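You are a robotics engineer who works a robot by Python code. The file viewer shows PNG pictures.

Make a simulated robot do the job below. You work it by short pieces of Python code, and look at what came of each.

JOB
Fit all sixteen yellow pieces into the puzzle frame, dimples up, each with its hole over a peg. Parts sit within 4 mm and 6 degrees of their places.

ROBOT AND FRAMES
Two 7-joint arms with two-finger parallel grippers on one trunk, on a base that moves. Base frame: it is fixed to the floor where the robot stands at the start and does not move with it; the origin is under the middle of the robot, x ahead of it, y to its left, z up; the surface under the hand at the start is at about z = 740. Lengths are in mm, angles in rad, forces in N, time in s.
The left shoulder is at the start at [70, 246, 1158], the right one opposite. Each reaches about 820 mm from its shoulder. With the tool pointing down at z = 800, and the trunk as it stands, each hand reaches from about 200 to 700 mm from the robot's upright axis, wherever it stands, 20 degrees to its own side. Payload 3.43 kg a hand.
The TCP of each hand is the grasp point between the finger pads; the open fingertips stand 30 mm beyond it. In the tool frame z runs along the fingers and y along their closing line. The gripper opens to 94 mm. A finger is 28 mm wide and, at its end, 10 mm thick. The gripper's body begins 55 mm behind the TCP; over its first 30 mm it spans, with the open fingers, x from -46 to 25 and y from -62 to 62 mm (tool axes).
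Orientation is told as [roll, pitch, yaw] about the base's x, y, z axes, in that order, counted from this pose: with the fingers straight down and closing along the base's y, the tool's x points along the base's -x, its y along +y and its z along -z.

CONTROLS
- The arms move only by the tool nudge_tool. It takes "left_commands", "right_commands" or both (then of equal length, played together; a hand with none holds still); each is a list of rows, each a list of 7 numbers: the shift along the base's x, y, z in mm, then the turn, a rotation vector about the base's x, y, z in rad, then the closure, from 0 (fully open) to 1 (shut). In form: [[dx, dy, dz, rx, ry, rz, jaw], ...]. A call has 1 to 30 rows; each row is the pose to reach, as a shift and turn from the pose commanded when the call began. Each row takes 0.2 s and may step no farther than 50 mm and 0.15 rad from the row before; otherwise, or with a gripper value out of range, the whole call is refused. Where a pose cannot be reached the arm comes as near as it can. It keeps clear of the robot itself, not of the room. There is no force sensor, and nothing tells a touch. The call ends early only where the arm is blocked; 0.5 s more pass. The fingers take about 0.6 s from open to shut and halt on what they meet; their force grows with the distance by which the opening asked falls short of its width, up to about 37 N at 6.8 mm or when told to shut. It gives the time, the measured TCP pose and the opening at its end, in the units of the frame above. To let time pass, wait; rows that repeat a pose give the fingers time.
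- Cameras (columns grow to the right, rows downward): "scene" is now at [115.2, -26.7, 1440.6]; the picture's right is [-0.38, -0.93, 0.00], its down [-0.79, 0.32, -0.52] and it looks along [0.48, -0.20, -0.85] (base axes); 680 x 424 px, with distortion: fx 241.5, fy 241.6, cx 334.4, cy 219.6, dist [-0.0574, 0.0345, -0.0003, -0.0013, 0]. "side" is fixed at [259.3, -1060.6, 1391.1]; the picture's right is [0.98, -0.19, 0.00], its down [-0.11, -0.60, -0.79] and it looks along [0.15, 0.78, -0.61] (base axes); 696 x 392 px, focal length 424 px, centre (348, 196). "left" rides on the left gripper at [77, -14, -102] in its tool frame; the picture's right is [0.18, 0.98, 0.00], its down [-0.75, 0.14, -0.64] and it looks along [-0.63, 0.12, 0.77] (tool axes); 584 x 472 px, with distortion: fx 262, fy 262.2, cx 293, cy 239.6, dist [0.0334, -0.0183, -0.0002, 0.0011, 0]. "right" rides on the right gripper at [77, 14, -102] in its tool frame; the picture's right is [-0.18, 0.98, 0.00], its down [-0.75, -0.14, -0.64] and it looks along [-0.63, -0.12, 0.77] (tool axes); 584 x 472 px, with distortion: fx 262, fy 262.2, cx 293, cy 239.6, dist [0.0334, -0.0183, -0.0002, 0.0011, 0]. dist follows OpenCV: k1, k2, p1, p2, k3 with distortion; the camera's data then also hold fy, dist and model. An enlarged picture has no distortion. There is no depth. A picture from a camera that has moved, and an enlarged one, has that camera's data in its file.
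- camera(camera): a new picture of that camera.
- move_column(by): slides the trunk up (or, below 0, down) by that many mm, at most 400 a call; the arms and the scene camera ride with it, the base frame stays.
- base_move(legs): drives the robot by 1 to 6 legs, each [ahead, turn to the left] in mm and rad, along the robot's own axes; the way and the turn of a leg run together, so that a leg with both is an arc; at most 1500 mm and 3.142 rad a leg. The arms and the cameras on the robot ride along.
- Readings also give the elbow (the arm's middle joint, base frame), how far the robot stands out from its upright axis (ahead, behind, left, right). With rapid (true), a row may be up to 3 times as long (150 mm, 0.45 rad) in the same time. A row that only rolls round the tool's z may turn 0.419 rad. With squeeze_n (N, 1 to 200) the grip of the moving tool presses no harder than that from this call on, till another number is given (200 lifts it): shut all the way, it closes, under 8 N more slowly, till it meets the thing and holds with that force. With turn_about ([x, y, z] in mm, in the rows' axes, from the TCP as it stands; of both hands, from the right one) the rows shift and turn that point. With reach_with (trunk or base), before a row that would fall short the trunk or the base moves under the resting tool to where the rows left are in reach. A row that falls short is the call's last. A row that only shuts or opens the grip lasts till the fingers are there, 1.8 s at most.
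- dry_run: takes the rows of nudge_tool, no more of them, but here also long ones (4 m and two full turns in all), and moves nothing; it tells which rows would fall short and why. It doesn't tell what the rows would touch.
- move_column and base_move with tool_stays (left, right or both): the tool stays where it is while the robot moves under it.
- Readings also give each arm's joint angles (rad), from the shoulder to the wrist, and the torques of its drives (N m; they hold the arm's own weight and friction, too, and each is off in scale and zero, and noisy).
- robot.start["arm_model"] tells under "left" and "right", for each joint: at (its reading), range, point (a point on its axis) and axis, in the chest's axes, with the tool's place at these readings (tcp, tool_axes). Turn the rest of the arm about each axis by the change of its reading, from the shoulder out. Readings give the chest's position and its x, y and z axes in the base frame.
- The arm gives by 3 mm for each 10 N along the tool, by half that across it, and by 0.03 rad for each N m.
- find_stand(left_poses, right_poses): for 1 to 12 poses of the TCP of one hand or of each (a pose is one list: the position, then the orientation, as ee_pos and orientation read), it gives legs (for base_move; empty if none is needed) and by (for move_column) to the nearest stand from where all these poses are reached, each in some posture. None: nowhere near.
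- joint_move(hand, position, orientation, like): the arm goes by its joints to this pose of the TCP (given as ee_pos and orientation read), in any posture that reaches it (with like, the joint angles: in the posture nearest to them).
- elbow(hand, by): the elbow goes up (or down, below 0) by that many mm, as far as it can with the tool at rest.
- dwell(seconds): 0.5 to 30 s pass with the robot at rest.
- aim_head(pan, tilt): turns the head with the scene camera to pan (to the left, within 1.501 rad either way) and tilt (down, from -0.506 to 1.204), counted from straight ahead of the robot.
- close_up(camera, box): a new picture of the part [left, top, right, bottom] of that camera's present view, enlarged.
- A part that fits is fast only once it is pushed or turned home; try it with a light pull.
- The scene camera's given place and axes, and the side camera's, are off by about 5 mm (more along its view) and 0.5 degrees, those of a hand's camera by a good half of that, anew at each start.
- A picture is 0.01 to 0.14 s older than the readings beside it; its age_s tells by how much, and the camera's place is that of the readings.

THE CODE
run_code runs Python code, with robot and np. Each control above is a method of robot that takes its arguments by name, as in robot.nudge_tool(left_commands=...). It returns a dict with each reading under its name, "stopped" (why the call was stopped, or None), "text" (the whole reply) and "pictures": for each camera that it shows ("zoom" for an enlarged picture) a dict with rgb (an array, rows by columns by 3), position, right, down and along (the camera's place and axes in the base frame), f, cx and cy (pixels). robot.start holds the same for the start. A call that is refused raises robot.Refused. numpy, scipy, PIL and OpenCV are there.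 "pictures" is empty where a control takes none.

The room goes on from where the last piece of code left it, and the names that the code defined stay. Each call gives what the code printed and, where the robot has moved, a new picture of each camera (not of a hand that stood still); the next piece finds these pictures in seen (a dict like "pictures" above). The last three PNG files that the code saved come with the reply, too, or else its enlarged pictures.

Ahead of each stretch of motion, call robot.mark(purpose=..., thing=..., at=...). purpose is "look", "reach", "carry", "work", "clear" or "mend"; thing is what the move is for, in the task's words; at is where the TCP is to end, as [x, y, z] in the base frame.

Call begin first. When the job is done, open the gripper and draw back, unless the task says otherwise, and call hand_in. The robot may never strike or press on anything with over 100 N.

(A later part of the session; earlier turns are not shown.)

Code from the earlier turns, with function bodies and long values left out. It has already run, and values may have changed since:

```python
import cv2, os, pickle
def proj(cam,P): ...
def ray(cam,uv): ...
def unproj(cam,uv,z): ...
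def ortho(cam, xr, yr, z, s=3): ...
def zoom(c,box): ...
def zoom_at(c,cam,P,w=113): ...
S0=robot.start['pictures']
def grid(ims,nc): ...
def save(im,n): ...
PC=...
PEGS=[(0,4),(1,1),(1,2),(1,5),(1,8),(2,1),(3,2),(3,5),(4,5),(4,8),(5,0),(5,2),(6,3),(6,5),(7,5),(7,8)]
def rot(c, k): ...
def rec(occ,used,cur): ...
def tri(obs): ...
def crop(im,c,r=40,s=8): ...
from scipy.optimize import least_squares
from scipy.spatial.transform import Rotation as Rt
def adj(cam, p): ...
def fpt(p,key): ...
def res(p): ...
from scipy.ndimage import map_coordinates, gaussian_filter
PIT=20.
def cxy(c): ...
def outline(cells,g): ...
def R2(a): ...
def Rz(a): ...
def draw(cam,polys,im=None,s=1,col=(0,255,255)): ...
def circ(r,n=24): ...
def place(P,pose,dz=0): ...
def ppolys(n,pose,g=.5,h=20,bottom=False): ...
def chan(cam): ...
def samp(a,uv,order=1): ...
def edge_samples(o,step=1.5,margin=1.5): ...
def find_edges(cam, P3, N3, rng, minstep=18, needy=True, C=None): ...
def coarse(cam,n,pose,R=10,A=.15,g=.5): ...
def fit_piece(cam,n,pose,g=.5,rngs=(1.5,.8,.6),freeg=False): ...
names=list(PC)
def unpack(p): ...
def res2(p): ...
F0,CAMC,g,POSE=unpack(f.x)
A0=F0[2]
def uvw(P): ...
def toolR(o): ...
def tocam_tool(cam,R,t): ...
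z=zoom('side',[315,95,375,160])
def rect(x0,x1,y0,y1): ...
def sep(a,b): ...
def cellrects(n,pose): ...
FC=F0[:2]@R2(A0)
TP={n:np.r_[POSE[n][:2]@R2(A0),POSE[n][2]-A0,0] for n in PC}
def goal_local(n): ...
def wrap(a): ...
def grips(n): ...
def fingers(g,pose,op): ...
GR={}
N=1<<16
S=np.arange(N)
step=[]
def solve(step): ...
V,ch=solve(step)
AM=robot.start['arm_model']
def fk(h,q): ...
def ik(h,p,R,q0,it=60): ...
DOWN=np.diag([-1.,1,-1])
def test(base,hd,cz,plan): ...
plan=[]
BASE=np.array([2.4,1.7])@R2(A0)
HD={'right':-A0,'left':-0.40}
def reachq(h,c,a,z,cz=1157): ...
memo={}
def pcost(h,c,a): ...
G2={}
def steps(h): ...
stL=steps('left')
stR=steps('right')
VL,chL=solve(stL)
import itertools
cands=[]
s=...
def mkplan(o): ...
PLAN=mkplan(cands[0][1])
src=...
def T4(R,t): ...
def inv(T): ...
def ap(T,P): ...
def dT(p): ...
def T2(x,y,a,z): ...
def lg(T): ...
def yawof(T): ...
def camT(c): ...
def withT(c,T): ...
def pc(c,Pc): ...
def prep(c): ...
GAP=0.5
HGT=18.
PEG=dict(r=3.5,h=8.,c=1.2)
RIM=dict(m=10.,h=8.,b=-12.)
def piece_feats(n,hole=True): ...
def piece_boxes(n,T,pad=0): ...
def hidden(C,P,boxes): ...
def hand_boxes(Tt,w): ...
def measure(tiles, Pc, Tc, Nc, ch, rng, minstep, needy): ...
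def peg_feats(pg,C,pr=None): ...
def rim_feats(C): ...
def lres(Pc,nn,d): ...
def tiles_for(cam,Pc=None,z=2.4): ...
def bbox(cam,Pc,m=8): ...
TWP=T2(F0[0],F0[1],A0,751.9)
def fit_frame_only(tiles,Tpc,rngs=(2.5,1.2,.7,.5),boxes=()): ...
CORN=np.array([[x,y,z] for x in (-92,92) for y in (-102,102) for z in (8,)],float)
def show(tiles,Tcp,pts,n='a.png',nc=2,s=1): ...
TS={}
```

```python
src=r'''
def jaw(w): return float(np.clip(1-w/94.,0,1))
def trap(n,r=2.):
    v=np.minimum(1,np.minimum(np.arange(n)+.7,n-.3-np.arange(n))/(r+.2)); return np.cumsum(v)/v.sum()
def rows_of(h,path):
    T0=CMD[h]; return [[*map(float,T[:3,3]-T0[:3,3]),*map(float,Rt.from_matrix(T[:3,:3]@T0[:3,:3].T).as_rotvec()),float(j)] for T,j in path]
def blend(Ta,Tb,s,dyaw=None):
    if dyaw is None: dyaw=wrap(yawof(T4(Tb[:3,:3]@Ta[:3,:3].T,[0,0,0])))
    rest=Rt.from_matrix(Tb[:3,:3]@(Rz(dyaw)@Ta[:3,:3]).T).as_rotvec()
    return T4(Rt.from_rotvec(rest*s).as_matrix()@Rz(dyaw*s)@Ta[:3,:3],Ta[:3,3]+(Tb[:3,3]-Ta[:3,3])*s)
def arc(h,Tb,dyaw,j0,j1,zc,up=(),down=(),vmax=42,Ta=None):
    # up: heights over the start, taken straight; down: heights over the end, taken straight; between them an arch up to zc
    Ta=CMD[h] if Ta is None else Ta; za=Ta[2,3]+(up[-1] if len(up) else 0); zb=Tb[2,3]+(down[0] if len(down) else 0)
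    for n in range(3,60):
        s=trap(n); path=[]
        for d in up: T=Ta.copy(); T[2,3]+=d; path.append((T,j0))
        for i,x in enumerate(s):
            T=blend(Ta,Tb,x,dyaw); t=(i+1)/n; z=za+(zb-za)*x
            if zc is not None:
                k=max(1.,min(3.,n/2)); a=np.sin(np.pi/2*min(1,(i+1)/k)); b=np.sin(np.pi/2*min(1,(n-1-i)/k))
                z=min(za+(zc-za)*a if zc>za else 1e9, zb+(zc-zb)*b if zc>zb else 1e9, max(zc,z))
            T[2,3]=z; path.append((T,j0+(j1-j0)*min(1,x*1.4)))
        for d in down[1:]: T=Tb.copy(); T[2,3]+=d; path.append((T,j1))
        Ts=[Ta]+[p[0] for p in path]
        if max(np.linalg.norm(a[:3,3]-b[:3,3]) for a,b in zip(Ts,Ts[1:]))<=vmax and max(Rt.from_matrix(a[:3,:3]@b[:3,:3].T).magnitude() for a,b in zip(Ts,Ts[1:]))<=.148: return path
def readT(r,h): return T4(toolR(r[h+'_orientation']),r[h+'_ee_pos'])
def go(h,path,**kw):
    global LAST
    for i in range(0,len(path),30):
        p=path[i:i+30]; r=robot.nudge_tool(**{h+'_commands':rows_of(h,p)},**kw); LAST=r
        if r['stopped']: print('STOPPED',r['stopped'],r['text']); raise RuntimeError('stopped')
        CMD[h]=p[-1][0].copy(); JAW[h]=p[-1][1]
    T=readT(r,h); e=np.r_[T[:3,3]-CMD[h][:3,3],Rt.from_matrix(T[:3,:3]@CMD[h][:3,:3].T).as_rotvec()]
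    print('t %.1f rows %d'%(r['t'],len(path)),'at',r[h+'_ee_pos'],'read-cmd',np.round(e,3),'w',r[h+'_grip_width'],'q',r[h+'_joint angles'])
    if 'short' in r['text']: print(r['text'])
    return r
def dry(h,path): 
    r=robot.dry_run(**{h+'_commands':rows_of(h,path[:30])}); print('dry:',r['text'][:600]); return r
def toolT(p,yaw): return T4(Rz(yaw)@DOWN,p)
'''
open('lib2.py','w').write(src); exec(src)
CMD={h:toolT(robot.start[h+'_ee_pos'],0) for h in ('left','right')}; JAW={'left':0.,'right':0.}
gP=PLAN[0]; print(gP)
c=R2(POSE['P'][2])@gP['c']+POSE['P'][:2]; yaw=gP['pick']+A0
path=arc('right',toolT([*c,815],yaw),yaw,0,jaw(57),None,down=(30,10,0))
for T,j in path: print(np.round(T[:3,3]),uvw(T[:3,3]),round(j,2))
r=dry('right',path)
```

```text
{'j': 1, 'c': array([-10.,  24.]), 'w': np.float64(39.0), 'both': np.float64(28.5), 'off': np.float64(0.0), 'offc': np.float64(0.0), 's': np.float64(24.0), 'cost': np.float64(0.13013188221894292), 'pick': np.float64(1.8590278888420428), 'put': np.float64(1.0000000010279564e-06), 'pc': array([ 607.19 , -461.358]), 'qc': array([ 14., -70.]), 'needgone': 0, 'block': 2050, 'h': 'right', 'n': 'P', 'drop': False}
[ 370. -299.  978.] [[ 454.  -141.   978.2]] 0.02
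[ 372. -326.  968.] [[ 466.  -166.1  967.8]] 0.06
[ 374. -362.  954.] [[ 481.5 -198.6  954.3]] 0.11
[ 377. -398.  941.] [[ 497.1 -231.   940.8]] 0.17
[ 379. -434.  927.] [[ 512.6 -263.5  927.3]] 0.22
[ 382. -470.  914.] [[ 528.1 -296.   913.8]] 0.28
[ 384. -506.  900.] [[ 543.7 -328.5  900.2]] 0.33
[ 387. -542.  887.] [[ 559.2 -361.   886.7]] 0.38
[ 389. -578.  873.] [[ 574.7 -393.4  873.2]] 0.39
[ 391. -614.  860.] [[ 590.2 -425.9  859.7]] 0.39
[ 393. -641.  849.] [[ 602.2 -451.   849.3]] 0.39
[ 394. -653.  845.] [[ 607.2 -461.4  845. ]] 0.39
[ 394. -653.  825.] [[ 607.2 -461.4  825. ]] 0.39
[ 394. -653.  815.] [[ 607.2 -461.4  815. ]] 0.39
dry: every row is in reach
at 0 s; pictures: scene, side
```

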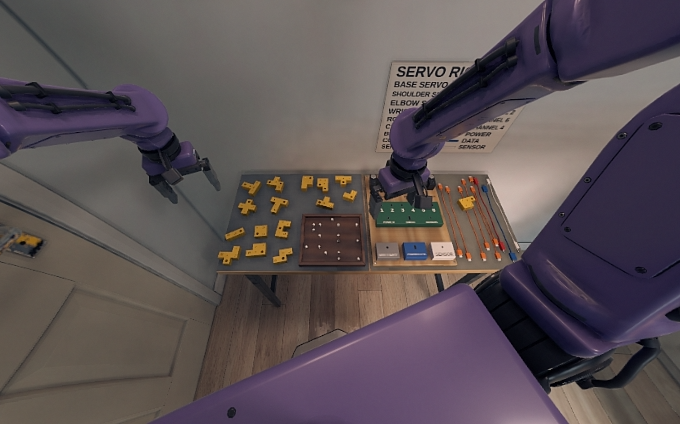

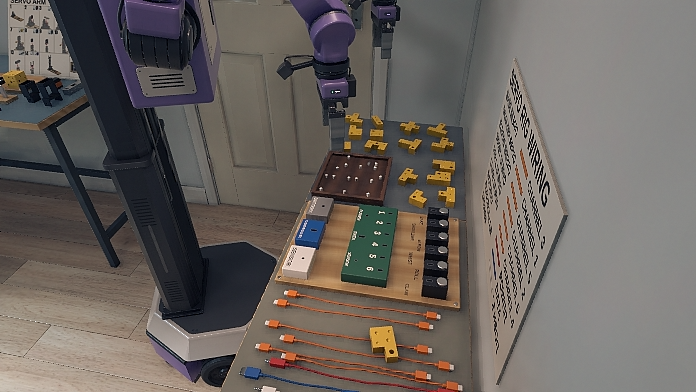

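```python
VIEWS=[]
def snap(h,box=(0,0,584,330),z=2.4,tag='',r=None):
    r=r or LAST; tl=tiles_for(h,box,z)
    v=dict(h=h,tiles=tl,Tg=camT(tl[0]),Tr=readT(r,h),cmd=CMD[h].copy(),w=r[h+'_grip_width'],q=r[h+'_joint angles'],tag=tag); VIEWS.append(v); return v
v=snap('left',(0,0,360,240),4,'start',robot.start); v=snap('right',(290,30,584,290),4,'start',robot.start)
robot.mark(purpose='reach',thing='yellow piece among the cables',at=[float(c[0]),float(c[1]),780.])
r=go('right',path); print(r['text'])
v=snap('right',(150,80,440,310),3,'hoverP')
save(grid([t['rgb'] for t in v['tiles']],2),'a.png')
print(lg(inv(v['Tr'])@v['Tg']))
```

```text
t 3.2 rows 14 at [394.8, -651.9, 813.7] read-cmd [ 0.659  0.928 -1.3    0.002 -0.001 -0.006] w 57.3 q [2.356, 1.244, -0.042, 1.25, -0.679, -1.044, -1.609]
t: 3.2
left_ee_pos: [583.5, 150.4, 998.3]
left_orientation: [-0.001, 0.002, 0.001]
left_grip_width: 94.0
left_joint angles: [2.361, -0.047, 0.222, 1.367, 0.178, -1.18, 0.592]
left_joint torques: [10.48, 2.89, 0.98, -7.11, -0.2, 0.17, 0.07]
left_elbow: [293.0, 226.9, 1343.0]
right_ee_pos: [394.8, -651.9, 813.7]
right_orientation: [-0.001, -0.002, 1.475]
right_grip_width: 57.3
right_joint angles: [2.356, 1.244, -0.042, 1.25, -0.679, -1.044, -1.609]
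right_joint torques: [9.51, -9.66, 5.83, -3.63, -0.01, 0.04, 0.03]
right_elbow: [156.2, -518.7, 1201.4]
right joints allow a turn about the tool's z of: [5.585, -1.571]
trunk travel left (down, up): [-738.0, 102.0]
robot x, y, heading: [2.4, 1.7, -0.0]
stands out: [641.0, 272.0, 309.0, 755.0]
chest position: [0.8, -1.3, 1157.0]
chest axes: [[1.0, -0.0001, -0.0003], [0.0001, 1.0, 0.0005], [0.0003, -0.0005, 1.0]]
head pan, tilt: [-0.389, 1.021]
[  77.31    13.045 -101.468   -0.506   -0.609    1.675]
at 3 s; pictures: scene, right, side, a.png
```

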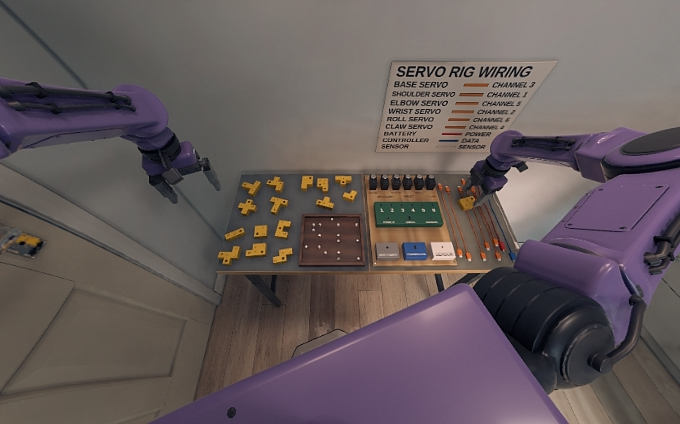

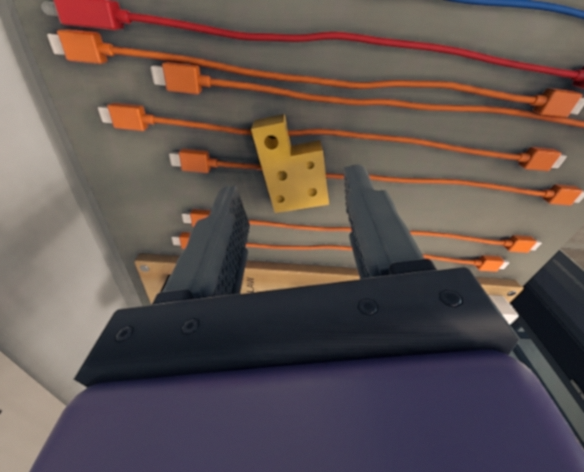

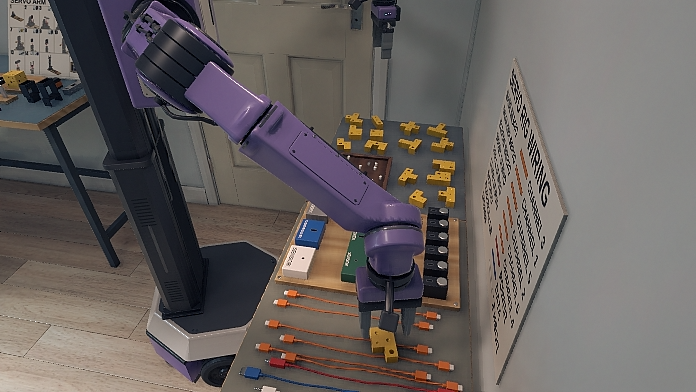

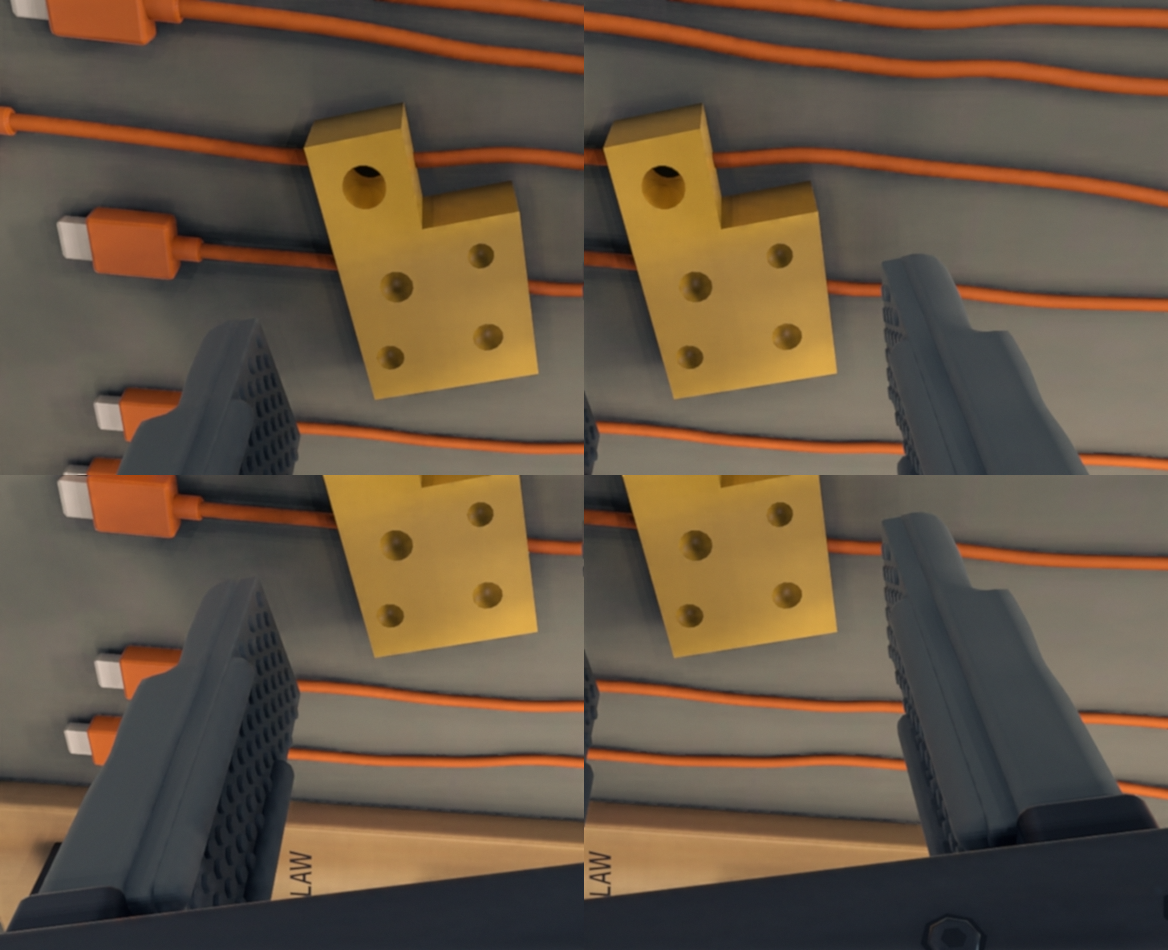

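```python
def nomTC(h):
    s=1 if h=='left' else -1
    R=np.c_[[.1835*s,.983,0],[-.7525,.1405*s,-.643],[-.632,.118*s,.766]]; U,_,V=np.linalg.svd(R)
    return T4(U@V,[77,-14*s,-102])
TC={h:nomTC(h) for h in ('left','right')}
def prep(c):
    if '_Y' in c: return c
    im=c['rgb'].astype(np.float32)
    c['_Y']=gaussian_filter(im[...,0]+0.5*im[...,1]-0.9*im[...,2],0.7)
    c['_B']=gaussian_filter(im[...,2]+.5*im[...,1],0.7)
    c['_W']=gaussian_filter((im[...,0]-im[...,2])/(im.sum(2)+30)*600,1.0)
    hsv=cv2.cvtColor(c['rgb'],cv2.COLOR_RGB2HSV)
    c['_y']=((hsv[...,0]>=14)&(hsv[...,0]<=30)&(hsv[...,1]>90)&(hsv[...,2]>70)).astype(np.float32)
    return c
def coarse_c(tiles,n,Tco,boxes=(),R=6,A=.04):
    P,Tn,Nn=piece_feats(n,False); vis=~hidden(np.zeros(3),ap(Tco,P),boxes); P=P[vis][::2];Nn=Nn[vis][::2]
    d=np.arange(-R,R+.1,.6); D=np.stack(np.meshgrid(d,d),-1).reshape(-1,2); D=np.c_[D,np.zeros(len(D))]; best=(-1,None)
    for a in np.arange(-A,A+1e-6,.02):
        acc=np.zeros((len(D),len(P)))
        for c in tiles:
            prep(c); ui=pc(c,ap(Tco,((P-.6*Nn)@Rz(a).T)[None]+D[:,None])); uo=pc(c,ap(Tco,((P+.6*Nn)@Rz(a).T)[None]+D[:,None]))
            acc=np.maximum(acc,np.nan_to_num(np.clip(samp(c['_Y'],ui)-samp(c['_Y'],uo),0,30)*samp(c['_y'],ui)))
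        s=acc.mean(1); i=s.argmax()
        if s[i]>best[0]: best=(s[i],Tco@T2(D[i,0],D[i,1],a,0))
    return best[1]
def fit6(tiles,n,Tco,boxes=(),rngs=(1.5,.8,.5,.4),st=.02,sz=5.,verbose=True):
    P,Tn,Nn=piece_feats(n); T0=Tco.copy(); p=np.zeros(7)
    for rng in rngs:
        Tco=T0@dT(p); nn,d,ok=measure(tiles,ap(Tco,P),Tn@Tco[:3,:3].T,Nn@Tco[:3,:3].T,'_Y',rng,7,True); ok&=~hidden(np.zeros(3),ap(Tco,P),boxes)
        f=least_squares(lambda p: np.r_[lres(ap(T0@dT(p),P[ok]+p[6]*Nn[ok]),nn[ok],d[ok])/.06,p[3:5]/st,p[2]/sz,p[6]/.1],p,loss='soft_l1',x_scale=[1,1,1,.01,.01,.01,1]); p=f.x
    r=f.fun[:-4]*.06; sd=np.sqrt(np.diag(np.linalg.inv(f.jac.T@f.jac)))
    if verbose: print(n,'fit n %d/%d mad %.3f grow %.3f'%(ok.sum(),len(P),np.median(np.abs(r)),p[6]),'sd',np.round(sd[:6],4))
    return T0@dT(p)
def poseT(p): return T2(p[0],p[1],p[2],p[3])
Twc=v['Tr']@TC['right']; T0=inv(Twc)@poseT(POSE['P'])
T1=coarse_c(v['tiles'],'P',T0); Tco=fit6(v['tiles'],'P',T1)
print('world (nominal mount)',lg(Twc@Tco),'given',lg(v['Tg']@Tco),'map',POSE['P'])
print('in tool',lg(TC['right']@Tco)[:3],'grip centre in tool',ap(TC['right']@Tco,np.r_[gP['c'],0]))
show(v['tiles'][:2],Tco,[(piece_feats('P')[0],(0,255,255))])
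# finger tips
tp=zoom('right',[205,150,375,287]); 
w=v['w']; pts=np.array([[x,s*w/2,z] for s in (1,-1) for x in np.linspace(-14,14,8) for z in (30,)]+[[14,s*(w/2+y),30] for s in (1,-1) for y in (2,4,6,8,10)]+[[14,s*w/2,z] for s in (1,-1) for z in (25,20,15,10,5,0)])
show([tp],inv(TC['right']),[(pts,(255,0,0))],'b.png',nc=1,s=2)
```

```text
P fit n 135/145 mad 0.017 grow 0.166 sd [0.023 0.053 0.137 0.001 0.002 0.001]
world (nominal mount) [ 401.755 -676.065  757.783    0.002    0.002   -0.093] given [ 402.59  -676.579  757.199    0.001    0.003   -0.093] map [ 401.953 -677.627   -0.09   757.378]
in tool [23.501 -9.178 55.879] grip centre in tool [-0.474  0.882 55.847]
at 3 s; pictures: a.png, b.png
```

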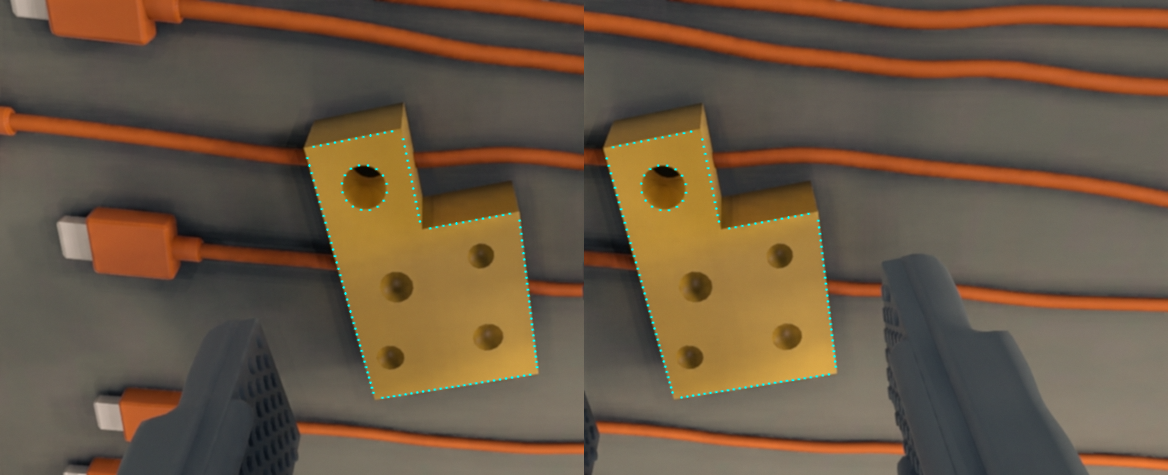

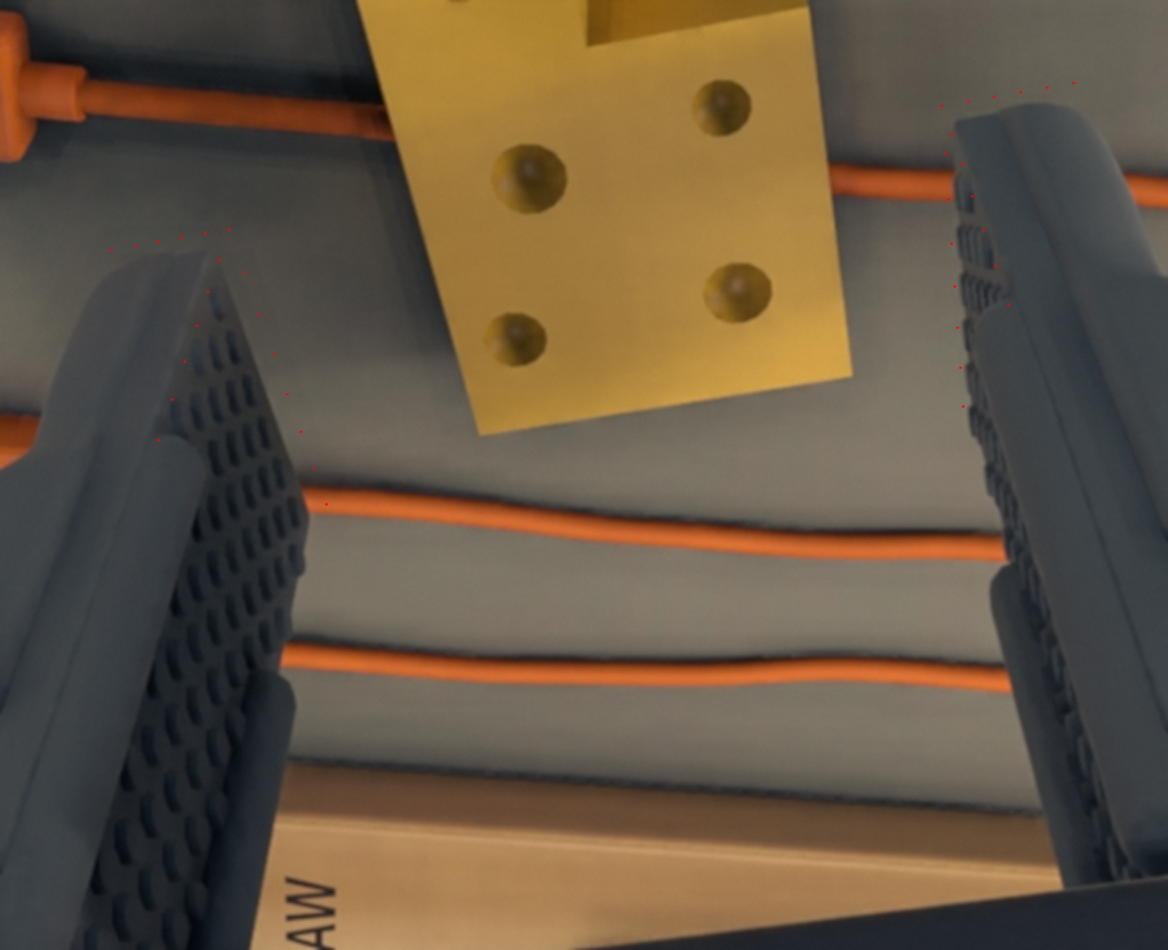

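```python
def shift(T,d,yaw=0,about=None):
    T=T.copy(); about=T[:3,3].copy() if about is None else about
    T[:3,:3]=Rz(yaw)@T[:3,:3]; T[:3,3]=Rz(yaw)@(T[:3,3]-about)+about+d; return T
gt=ap(TC['right']@Tco,np.r_[gP['c'],0]); d=v['Tr'][:3,:3]@(gt-[0,0,22]); print(d)
Tb=shift(CMD['right'],d); j=JAW['right']
path=[(blend(CMD['right'],Tb,s),j) for s in (.35,.75,.95,1)]
r=go('right',path)
r=go('right',[(Tb,1.)],squeeze_n=16)
v=snap('right',(190,120,390,290),2.9,'gripP')
T0=inv(v['Tr']@TC['right'])@Twc@Tco
bx=hand_boxes(inv(TC['right']),v['w']+2)
Tch=fit6(v['tiles'],'P',coarse_c(v['tiles'],'P',T0,bx),bx)
print('world',lg(v['Tr']@TC['right']@Tch),'grip centre in tool',ap(TC['right']@Tch,np.r_[gP['c'],0]),Rt.from_matrix(DOWN@(TC['right']@Tch)[:3,:3]).as_euler('zyx'))
show(v['tiles'][:1],Tch,[(piece_feats('P')[0],(0,255,255))],s=2,nc=1)
save(zoom('side',[330,295,446,375])['rgb'],'b.png')
```

```text
[ -0.792   0.62  -33.847]
t 4.4 rows 4 at [392.7, -651.7, 780.2] read-cmd [-0.649  0.508 -0.953  0.001 -0.002  0.002] w 57.3 q [2.119, 1.229, 0.098, 1.19, -0.635, -0.962, -1.682]
t 5.8 rows 1 at [394.6, -651.5, 780.8] read-cmd [ 1.251  0.708 -0.353  0.001 -0.002  0.002] w 38.4 q [2.112, 1.227, 0.103, 1.185, -0.628, -0.963, -1.684]
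P fit n 18/145 mad 0.108 grow 0.032 sd [0.167 0.369 0.809 0.019 0.022 0.004]
world [ 404.562 -675.862  746.08     0.009   -0.009   -0.07 ] grip centre in tool [-0.391 -1.572 34.592] [-1.553 -0.008 -0.006]
at 6 s; pictures: scene, right, side, a.png, b.png
```

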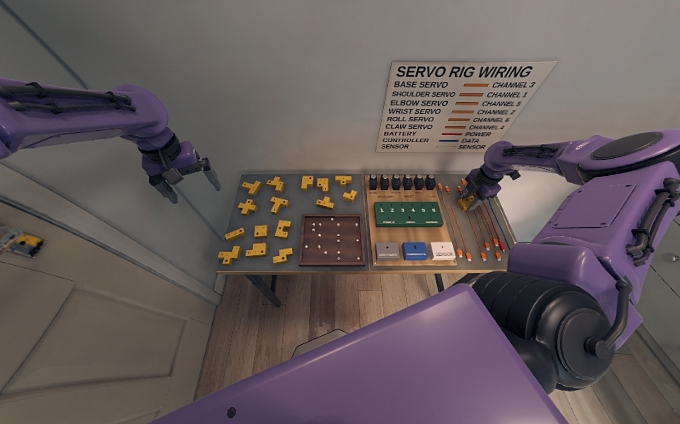

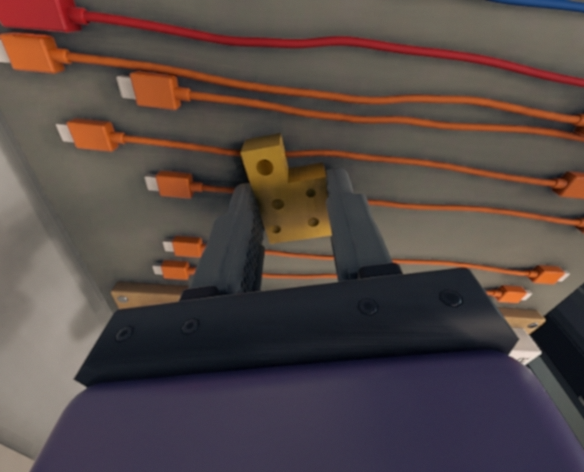

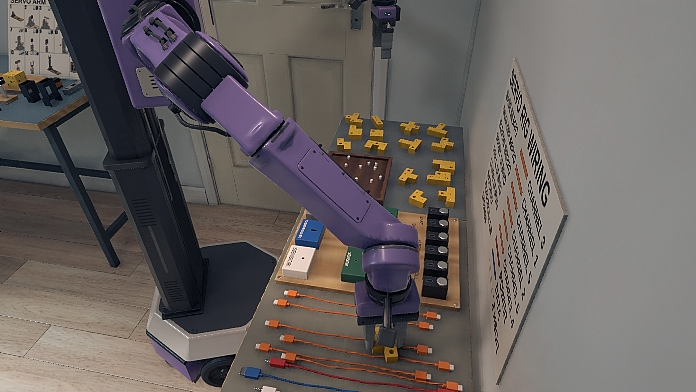

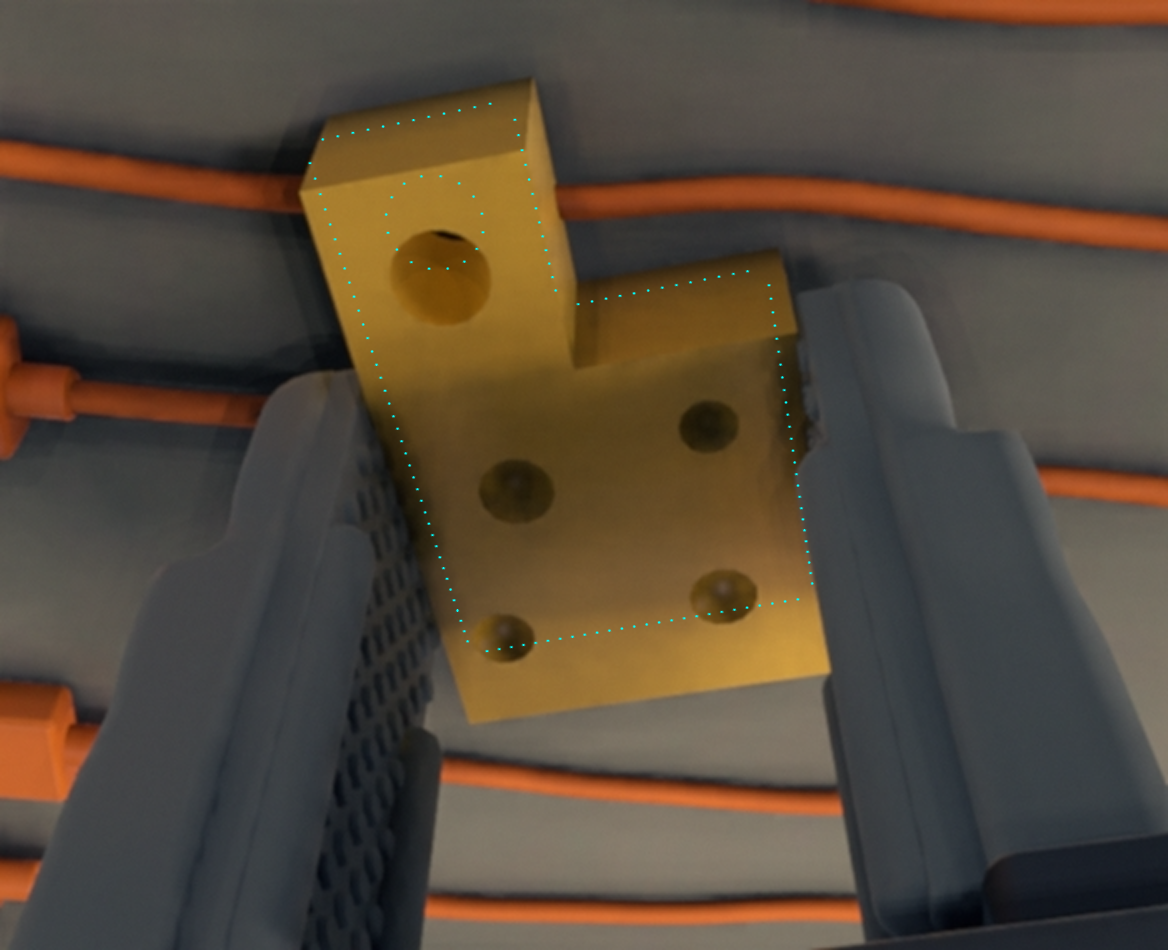

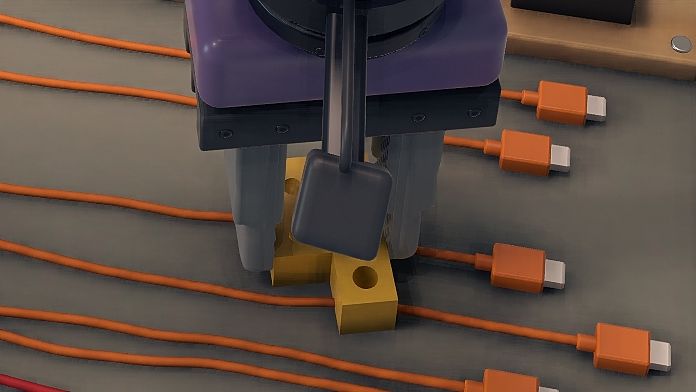

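```python
src=r'''
HOLE=4.5
def prep(c):
    if '_I' in c: return c
    im=c['rgb'].astype(np.float32)
    c['_Y']=[gaussian_filter(im[...,0]+0.5*im[...,1]-0.9*im[...,2],0.7)]
    c['_L']=[gaussian_filter(im[...,0]+0.5*im[...,1],0.7)]
    c['_B']=[gaussian_filter(im[...,2]+.5*im[...,1],0.7)]
    c['_W']=[gaussian_filter((im[...,0]-im[...,2])/(im.sum(2)+30)*600,1.0)]
    c['_I']=[gaussian_filter(im[...,i],0.7) for i in range(3)]
    return c
def measure(tiles,Pc,Tc,Nc,ch,rng,minstep,needy=False):
    x=Pc[:,:2]/Pc[:,2:]; e=Pc+.1*Tc; t=e[:,:2]/e[:,2:]-x; t/=np.linalg.norm(t,axis=1)[:,None]; nn=np.c_[t[:,1],-t[:,0]]
    e=Pc+.1*Nc; nn*=np.sign(((e[:,:2]/e[:,2:]-x)*nn).sum(1)+1e-15)[:,None]
    sc=np.full((len(tiles),len(x)),-1.)
    for i,c in enumerate(tiles):
        uv=x*c['f']+[c['cx'],c['cy']]; H,W=c['rgb'].shape[:2]; m=np.minimum(np.minimum(uv[:,0],W-uv[:,0]),np.minimum(uv[:,1],H-uv[:,1]))
        sc[i]=np.where((m>rng*c['f']/Pc[:,2]+8)&(Pc[:,2]>20),c['f']+m*.5,-1)
    bi=sc.argmax(0); ok=sc.max(0)>0; off=np.zeros(len(x))
    for i,c in enumerate(tiles):
        I=np.where(ok&(bi==i))[0]
        if not len(I): continue
        prep(c); rp=rng*c['f']/Pc[I,2]; M=np.ceil(rp.max())+4; ts=np.arange(-M,M+.01,.25); k=4; A=np.arange(len(I))
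        uv=(x[I]*c['f']+[c['cx'],c['cy']])[:,None]+ts[None,:,None]*nn[I][:,None]
        v=np.stack([np.nan_to_num(sum(samp(a,uv+s*t[I][:,None]) for s in (-2,-1,0,1,2))/5) for a in c[ch]],-1)
        G=np.zeros_like(v); G[:,k:-k]=v[:,:-2*k]-v[:,2*k:]
        g=G[...,0] if v.shape[-1]==1 else np.linalg.norm(G,axis=-1)
        pk=np.zeros(g.shape,bool); pk[:,1:-1]=(g[:,1:-1]>=g[:,:-2])&(g[:,1:-1]>=g[:,2:])
        s=np.sqrt(np.clip(g,0,None))*pk*(np.abs(ts)[None]<=rp[:,None]+.5)*np.exp(-.5*(ts[None]/(rp[:,None]+.5))**2)
        j=s.argmax(1); gm=g[A,j]; good=(gm>minstep)&(s[A,j]>0)
        if v.shape[-1]>1: g=(G*G[A,j][:,None]).sum(-1)/(gm[:,None]+1e-9)
        w=np.clip(g-.55*gm[:,None],0,None)*(np.abs(ts[None]-ts[j][:,None])<=2.)
        off[I]=(w*ts).sum(1)/(w.sum(1)+1e-9)/c['f']; ok[I]=good
    return nn,(nn*x).sum(1)+off,ok
def feats(n,Co,bottom=True):
    # Co: camera in the piece's axes. kinds: 0 top edge, 1 hole, 2 bottom edge
    P,Nn=edge_samples(outline(PC[n],GAP),1.5,1.8); K=np.zeros(len(P),int); z=np.zeros(len(P))
    D=Co[:2]-P; face=(D*Nn).sum(1)/Co[2]*HGT
    keep=(face<-.3)|(face>1.2)
    b=face>2.5; c=circ(1,20)
    if not bottom: b&=False
    P=np.vstack([P[keep],c*HOLE,P[b]]); Nn=np.vstack([Nn[keep],-c,Nn[b]]); K=np.r_[K[keep],np.ones(20,int),np.full(b.sum(),2)]
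    z=np.where(K==2,-HGT,0.); o=np.zeros(len(P))
    P=np.c_[P,z]; Nn=np.c_[Nn,o]
    vis=~((K==2)&hidden(Co,P+.3*Nn,piece_boxes(n,np.eye(4),.2)))
    return P[vis],np.c_[-Nn[:,1],Nn[:,0],o][vis],Nn[vis],K[vis]
def coarse_c(tiles,n,Tco,boxes=(),R=3,A=.02):
    P,Tn,Nn,K=feats(n,inv(Tco)[:3,3]); vis=~hidden(np.zeros(3),ap(Tco,P),boxes); P=P[vis];Nn=Nn[vis]
    d=np.arange(-R,R+.1,.5); D=np.stack(np.meshgrid(d,d),-1).reshape(-1,2); D=np.c_[D,np.zeros(len(D))]; best=(-1,None)
    for a in np.arange(-A,A+1e-6,.02):
        acc=np.zeros((len(D),len(P)))
        for c in tiles:
            prep(c); ui=pc(c,ap(Tco,((P-.45*Nn)@Rz(a).T)[None]+D[:,None])); uo=pc(c,ap(Tco,((P+.45*Nn)@Rz(a).T)[None]+D[:,None]))
            if not ((ui>0)&(ui<[c['rgb'].shape[1],c['rgb'].shape[0]])).all(-1).any(): continue
            acc=np.maximum(acc,np.nan_to_num(np.clip(np.sqrt(sum((samp(a_,ui)-samp(a_,uo))**2 for a_ in c['_I'])),0,22)))
        s=acc.mean(1); i=s.argmax()
        if s[i]>best[0]: best=(s[i],Tco@T2(D[i,0],D[i,1],a,0))
    return best[1]
def fit6(tiles,n,Tco,boxes=(),rngs=(1.2,.7,.4,.35),st=.02,sz=3.,verbose=True,bottom=True):
    T0=Tco.copy(); p=np.zeros(9)
    for rng in rngs:
        Tco=T0@dT(p); P,Tn,Nn,K=feats(n,inv(Tco)[:3,3],bottom)
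        nn,d,ok=measure(tiles,ap(Tco,P),Tn@Tco[:3,:3].T,Nn@Tco[:3,:3].T,'_I',rng,4); ok&=~hidden(np.zeros(3),ap(Tco,P),boxes)
        k=K[ok]; sg=np.where(k==2,.1,.05)
        def res(p): return np.r_[lres(ap(T0@dT(p),P[ok]+np.where(k==1,p[7],p[6])[:,None]*Nn[ok]+(k==2)[:,None]*np.array([0,0,-p[8]])),nn[ok],d[ok])/sg,p[3:5]/st,p[2]/sz,p[6:9]/SG]
        f=least_squares(res,p,loss='cauchy' if rng<1 else 'soft_l1',f_scale=1.5,x_scale=[1,1,1,.01,.01,.01,1,1,1]); p=f.x
    r=f.fun[:-6]*sg; sd=np.sqrt(np.diag(np.linalg.inv(f.jac.T@f.jac)))
    if verbose: print(n,'fit inl %d/%d mad %.3f'%((np.abs(r)<.15).sum(),len(P),np.median(np.abs(r))),'grow,hole,h',p[6:9],'sd',np.round(sd[:6],3))
    return T0@dT(p)
SG=np.array([.2,.2,.5])
'''
open('lib3.py','w').write(src); exec(src)
for V in VIEWS:
    for t in V['tiles']:
        for k in [k for k in t if k.startswith('_')]: del t[k]
vh=VIEWS[2]; Tco=fit6(vh['tiles'],'P',Tco); print(lg(Twc@Tco))
T0=inv(v['Tr']@TC['right'])@Twc@Tco
Tch=fit6(v['tiles'],'P',coarse_c(v['tiles'],'P',T0,bx),bx)
def intool(h,Tch,g): 
    T=TC[h]@Tch; print('grip centre in tool',ap(T,np.r_[g['c'],0]),'yaw,tilts',Rt.from_matrix(DOWN@T[:3,:3]@Rz(g['j']*np.pi/2)).as_rotvec()[::-1])
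print('world',lg(v['Tr']@TC['right']@Tch)); intool('right',Tch,gP)
show(v['tiles'][:1],Tch,[(feats('P',inv(Tch)[:3,3])[0],(0,255,255))],s=2,nc=1)
```

```text
P fit inl 169/174 mad 0.010 grow,hole,h [ 0.059  0.222 -0.202] sd [0.021 0.056 0.141 0.001 0.002 0.   ]
[ 401.654 -676.393  758.557    0.001   -0.003   -0.093]
P fit inl 90/174 mad 0.029 grow,hole,h [ 0.026  0.216 -0.248] sd [0.071 0.156 0.343 0.004 0.005 0.002]
world [ 402.644 -676.255  759.906   -0.003   -0.001   -0.09 ]
grip centre in tool [-0.047 -0.197 20.967] yaw,tilts [-0.002  0.004  0.001]
at 6 s; pictures: a.png
```

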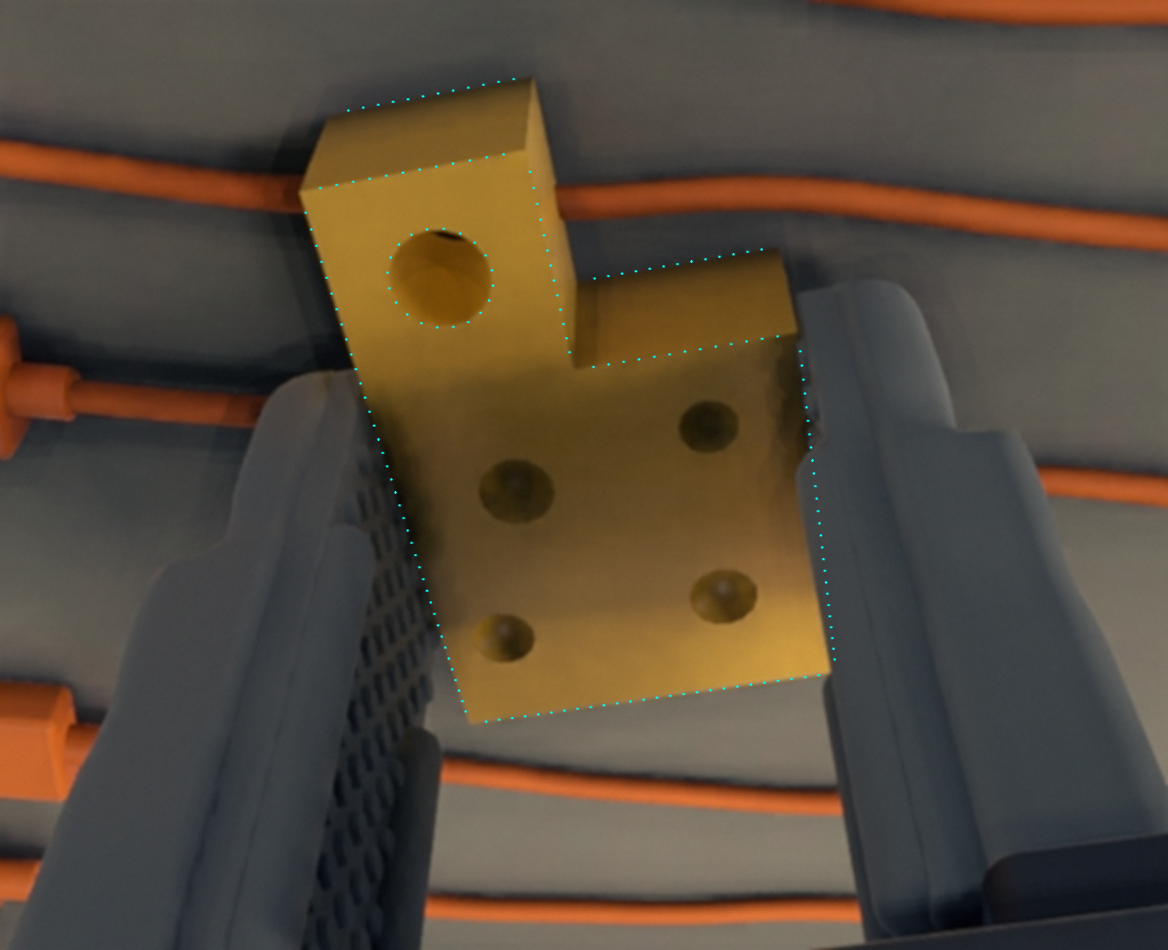

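```python
HOLE=4.29; GAP=.46; SG=np.array([.03,.05,.25])
Tch=fit6(v['tiles'],'P',Tch,bx); intool('right',Tch,gP)
Tco=fit6(vh['tiles'],'P',Tco); print(lg(Twc@Tco),lg(v['Tr']@TC['right']@Tch))
def goalT(n,up=0): g=goal_local(n); return T2(g[0],g[1],g[2],HGT+up)
def put_pose(h,n,g,Tch,up,Tg=None):
    Tth=TC[h]@Tch; W=TWP@(goalT(n,up) if Tg is None else Tg); T=W@inv(Tth)
    yaw=yawof(T4(T[:3,:3]@DOWN,[0,0,0])); R=Rz(yaw)@DOWN; c=np.r_[g['c'],0]
    return T4(R,ap(W,c)-R@ap(Tth,c)),yaw
Tb,yaw=put_pose('right','P',gP,Tch,14)
y0=yawof(T4(CMD['right'][:3,:3]@DOWN,[0,0,0]))
path=arc('right',Tb,wrap(yaw-y0),1,1,872,up=(6,26,52),down=(30,10,2,0))
print(np.array([uvw(T[:3,3])[0] for T,j in path]))
r=dry('right',path)
if 'every row' in r['text']:
    robot.mark(purpose='carry',thing='yellow piece to its place in the puzzle frame',at=[float(x) for x in Tb[:3,3]-[0,0,14]])
    r=go('right',path)
    v=snap('right',(130,20,584,300),2.8,'hoverputP')
    save(grid([t['rgb'] for t in v['tiles']],3),'a.png')
```

```text
P fit inl 90/174 mad 0.028 grow,hole,h [-0.005  0.004 -0.168] sd [0.054 0.112 0.249 0.004 0.004 0.001]
grip centre in tool [-0.09  -0.21  21.017] yaw,tilts [-0.002  0.002  0.002]
P fit inl 168/174 mad 0.010 grow,hole,h [ 0.015  0.013 -0.195] sd [0.02  0.052 0.132 0.001 0.002 0.   ]
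[ 401.65  -676.405  758.587    0.      -0.003   -0.093] [ 402.669 -676.211  759.807   -0.001    0.      -0.09 ]
[[ 606.2 -461.1  787.2]
 [ 606.2 -461.1  807.2]
 [ 606.2 -461.1  833.2]
 [ 603.2 -451.2  852.6]
 [ 596.  -427.2  866.8]
 [ 586.6 -396.2  872. ]
 [ 577.1 -365.2  872. ]
 [ 567.7 -334.1  872. ]
 [ 558.3 -303.1  872. ]
 [ 548.9 -272.   872. ]
 [ 539.5 -241.   872. ]
 [ 530.1 -210.   872. ]
 [ 520.7 -178.9  872. ]
 [ 511.3 -147.9  872. ]
 [ 501.9 -116.9  872. ]
 [ 492.5  -85.8  867. ]
 [ 485.2  -61.9  853.5]
 [ 482.2  -52.   834.9]
 [ 482.2  -52.   814.9]
 [ 482.2  -52.   806.9]
 [ 482.2  -52.   804.9]]
dry: every row is in reach
t 10.4 rows 21 at [430.0, -225.2, 805.2] read-cmd [ 0.986  1.031  0.283 -0.002  0.002 -0.   ] w 38.4 q [2.229, -0.035, 0.044, 1.974, 0.012, -0.297, 0.565]
at 10 s; pictures: scene, right, side, a.png
```

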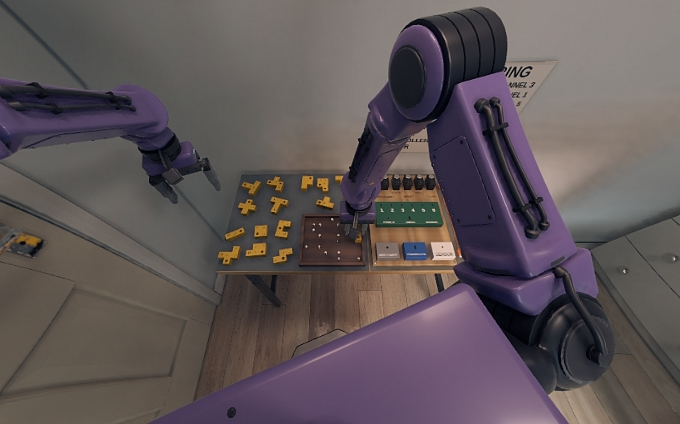

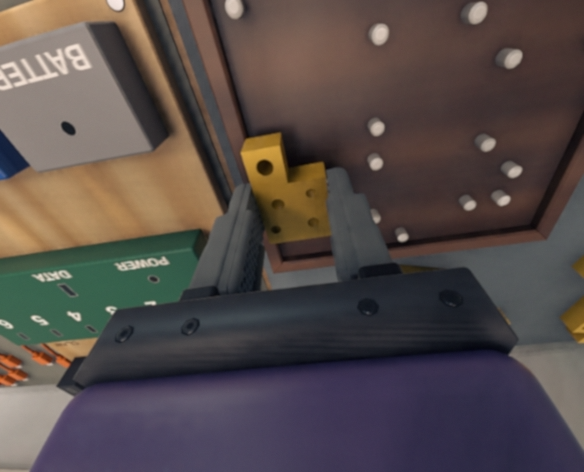

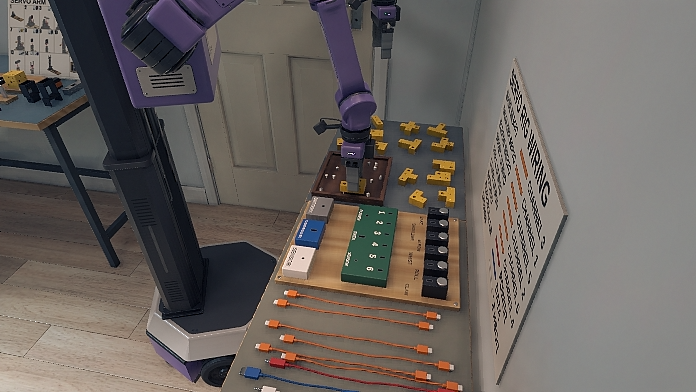

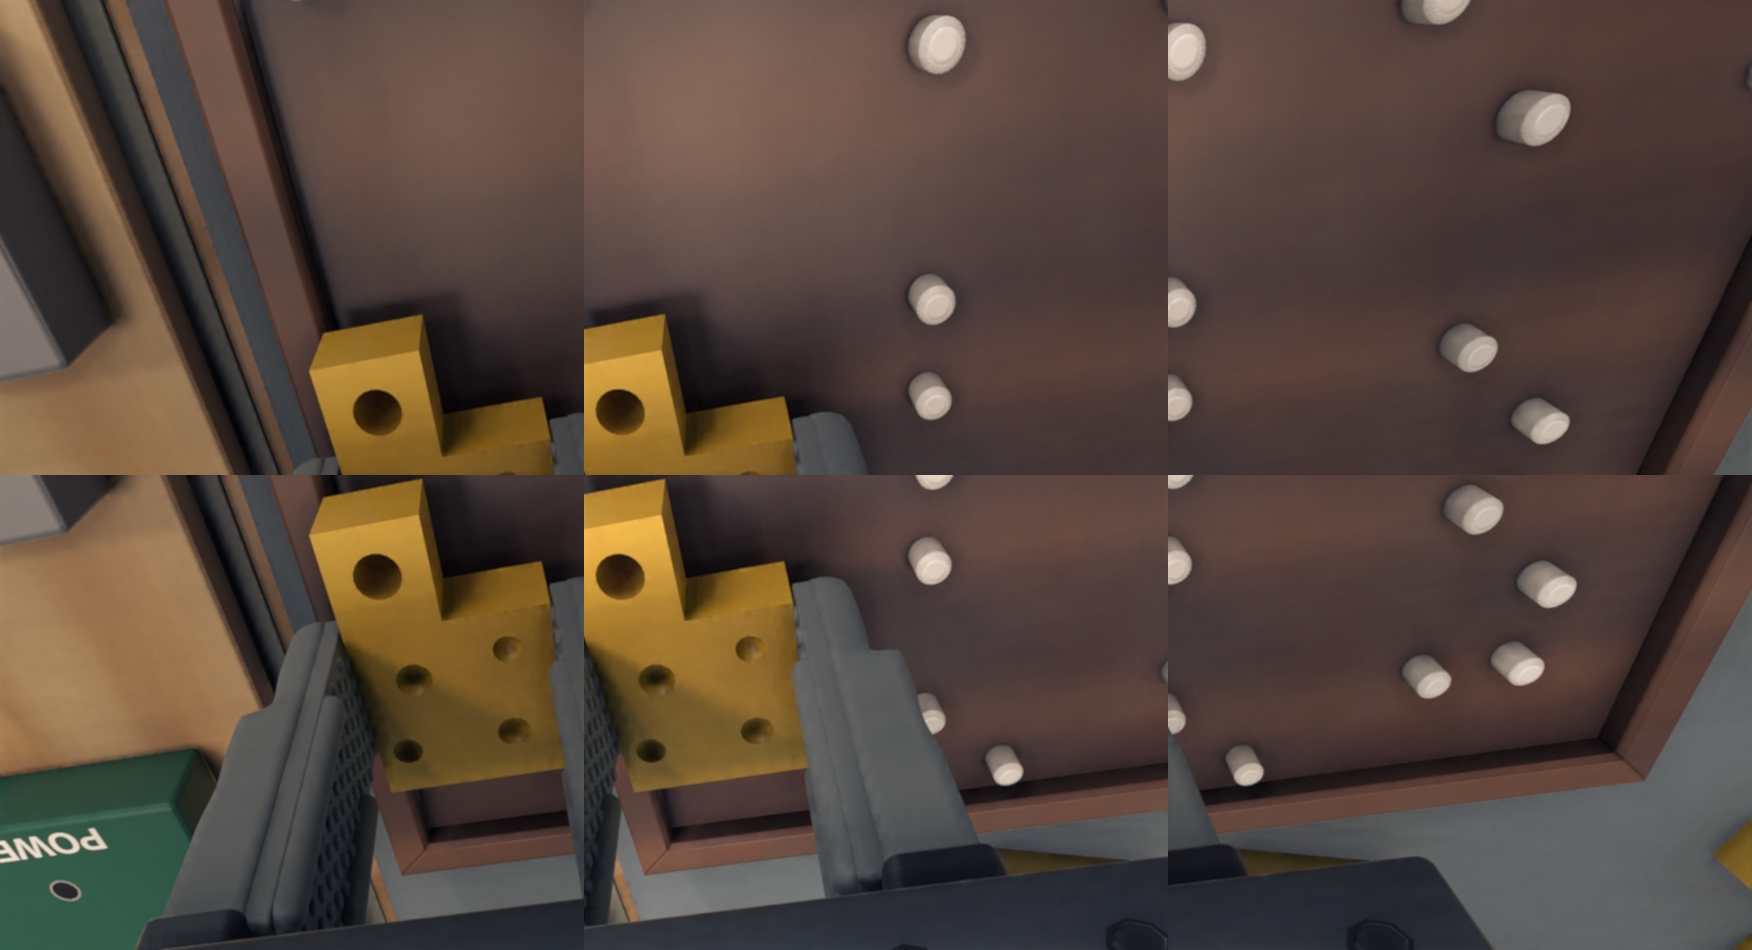

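```python
v=snap('right',(160,0,584,290),3.2,'hoverputP')
Tch1=fit6(v['tiles'],'P',Tch,bx); intool('right',Tch1,gP)
Tpc=inv(TWP)@v['Tr']@TC['right']
boxes_c=bx+piece_boxes('P',Tch1,1.)
def fit_pegshape(tiles,Tpc,boxes_c,rngs=(3,1.5,.8,.5,.4)):
    pr=dict(PEG)
    for rng in rngs:
        C=Tpc[:3,3]; F=[peg_feats(pg,C,pr) for pg in PEGS]; P,Tn,Nn,K=[np.concatenate([f[i] for f in F]) for i in range(4)]
        Ti=inv(Tpc); nn,d,ok=measure(tiles,ap(Ti,P),Tn@Ti[:3,:3].T,Nn@Ti[:3,:3].T,'_B',rng,10); ok&=~hidden(np.zeros(3),ap(Ti,P),boxes_c)
        k=K[ok]; zz=np.array([0,0,1.])
        def res(p):
            Q=P[ok]+Nn[ok]*(p[6]-p[8]*(k==1))[:,None]+zz*((k<2)*p[7]-(k==0)*p[9])[:,None]
            return np.r_[lres(ap(Ti@dT(p),Q),nn[ok],d[ok])/.06,p[3:5]/.01,p[6:]/(.01 if rng>1 else .5)]
        f=least_squares(res,np.zeros(10),loss='soft_l1',x_scale=[1,1,1,.01,.01,.01,1,1,1,1]); Tpc=inv(Ti@dT(f.x))
        r=f.fun[:ok.sum()]*.06
    print(f.x[6:],ok.sum(),np.median(np.abs(r)),[(a,int((k==a).sum()),round(float(np.std(r[k==a])),3)) for a in range(4) if (k==a).any()])
    return Tpc
Tpc1=fit_pegshape(v['tiles'],Tpc,boxes_c); print('frame vs expectation',lg(Tpc1@inv(Tpc)))
print('piece vs goal',lg(inv(T2(*goal_local('P')[:2],0,HGT))@Tpc1@Tch1@T2(0,0,-goal_local('P')[2],0)))
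# rim cross-section profiles
import matplotlib; matplotlib.use('Agg'); import matplotlib.pyplot as plt
fig,ax=plt.subplots(3,1,figsize=(12,10))
for a,(e,t,rg,half) in zip(ax,[((1,0),(0,1),(20,70),80),((0,1),(1,0),(30,70),90),((0,-1),(1,0),(-70,-45),90)]):
    e=np.array(e,float);t=np.array(t,float); s=np.arange(-10,14,.05); L=np.linspace(*rg,30)
    Q=np.concatenate([(half+s)[None,:,None]*e+L[:,None,None]*t,np.full((30,len(s),1),8.)],-1); acc=[]
    for c in v['tiles']:
        uv=pc(c,ap(inv(Tpc1),Q)); acc.append(np.stack([samp(ch,uv) for ch in prep(c)['_I']],-1))
    pr=np.nanmean(np.array(acc),(0,1)); 
    for i,col in enumerate('rgb'): a.plot(s,pr[:,i],col)
    C=Tpc1[:3,3]; tn=(half-C[:2]@e)/(C[2]-8); a.axvline(-8*(half-C[:2]@e)/C[2],color='k'); a.set_title('%s slope %.2f'%(e,tn)); a.set_xticks(np.arange(-10,14)); a.grid()
plt.tight_layout(); plt.savefig('a.png')
z=zoom('right',[440,120,540,200]); show([z],inv(Tpc1),[(np.vstack([peg_feats(pg,Tpc1[:3,3])[0] for pg in PEGS]),(0,255,0))],'b.png',nc=1,s=2)
```

```text
P fit inl 95/174 mad 0.011 grow,hole,h [ 0.011 -0.008 -0.11 ] sd [0.05  0.109 0.243 0.004 0.004 0.001]
grip centre in tool [-0.208 -0.247 21.239] yaw,tilts [-0.002  0.007  0.004]
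[ 0.062  0.333  0.    -0.333] 255 0.030184514901246778 [(0, 94, 0.187), (2, 107, 0.059), (3, 54, 0.052)]
frame vs expectation [-0.497 -1.318 -1.532  0.004  0.001  0.003]
piece vs goal [ 0.437 -0.247 12.407  0.005  0.009  0.003]
Traceback (most recent call last):
  File "code23", line 22, in <module>
    import matplotlib; matplotlib.use('Agg'); import matplotlib.pyplot as plt
    ^^^^^^^^^^^^^^^^^
ModuleNotFoundError: No module named 'matplotlib'
at 10 s; pictures: 088_zoom.png, 089_zoom.png, 090_zoom.png
```

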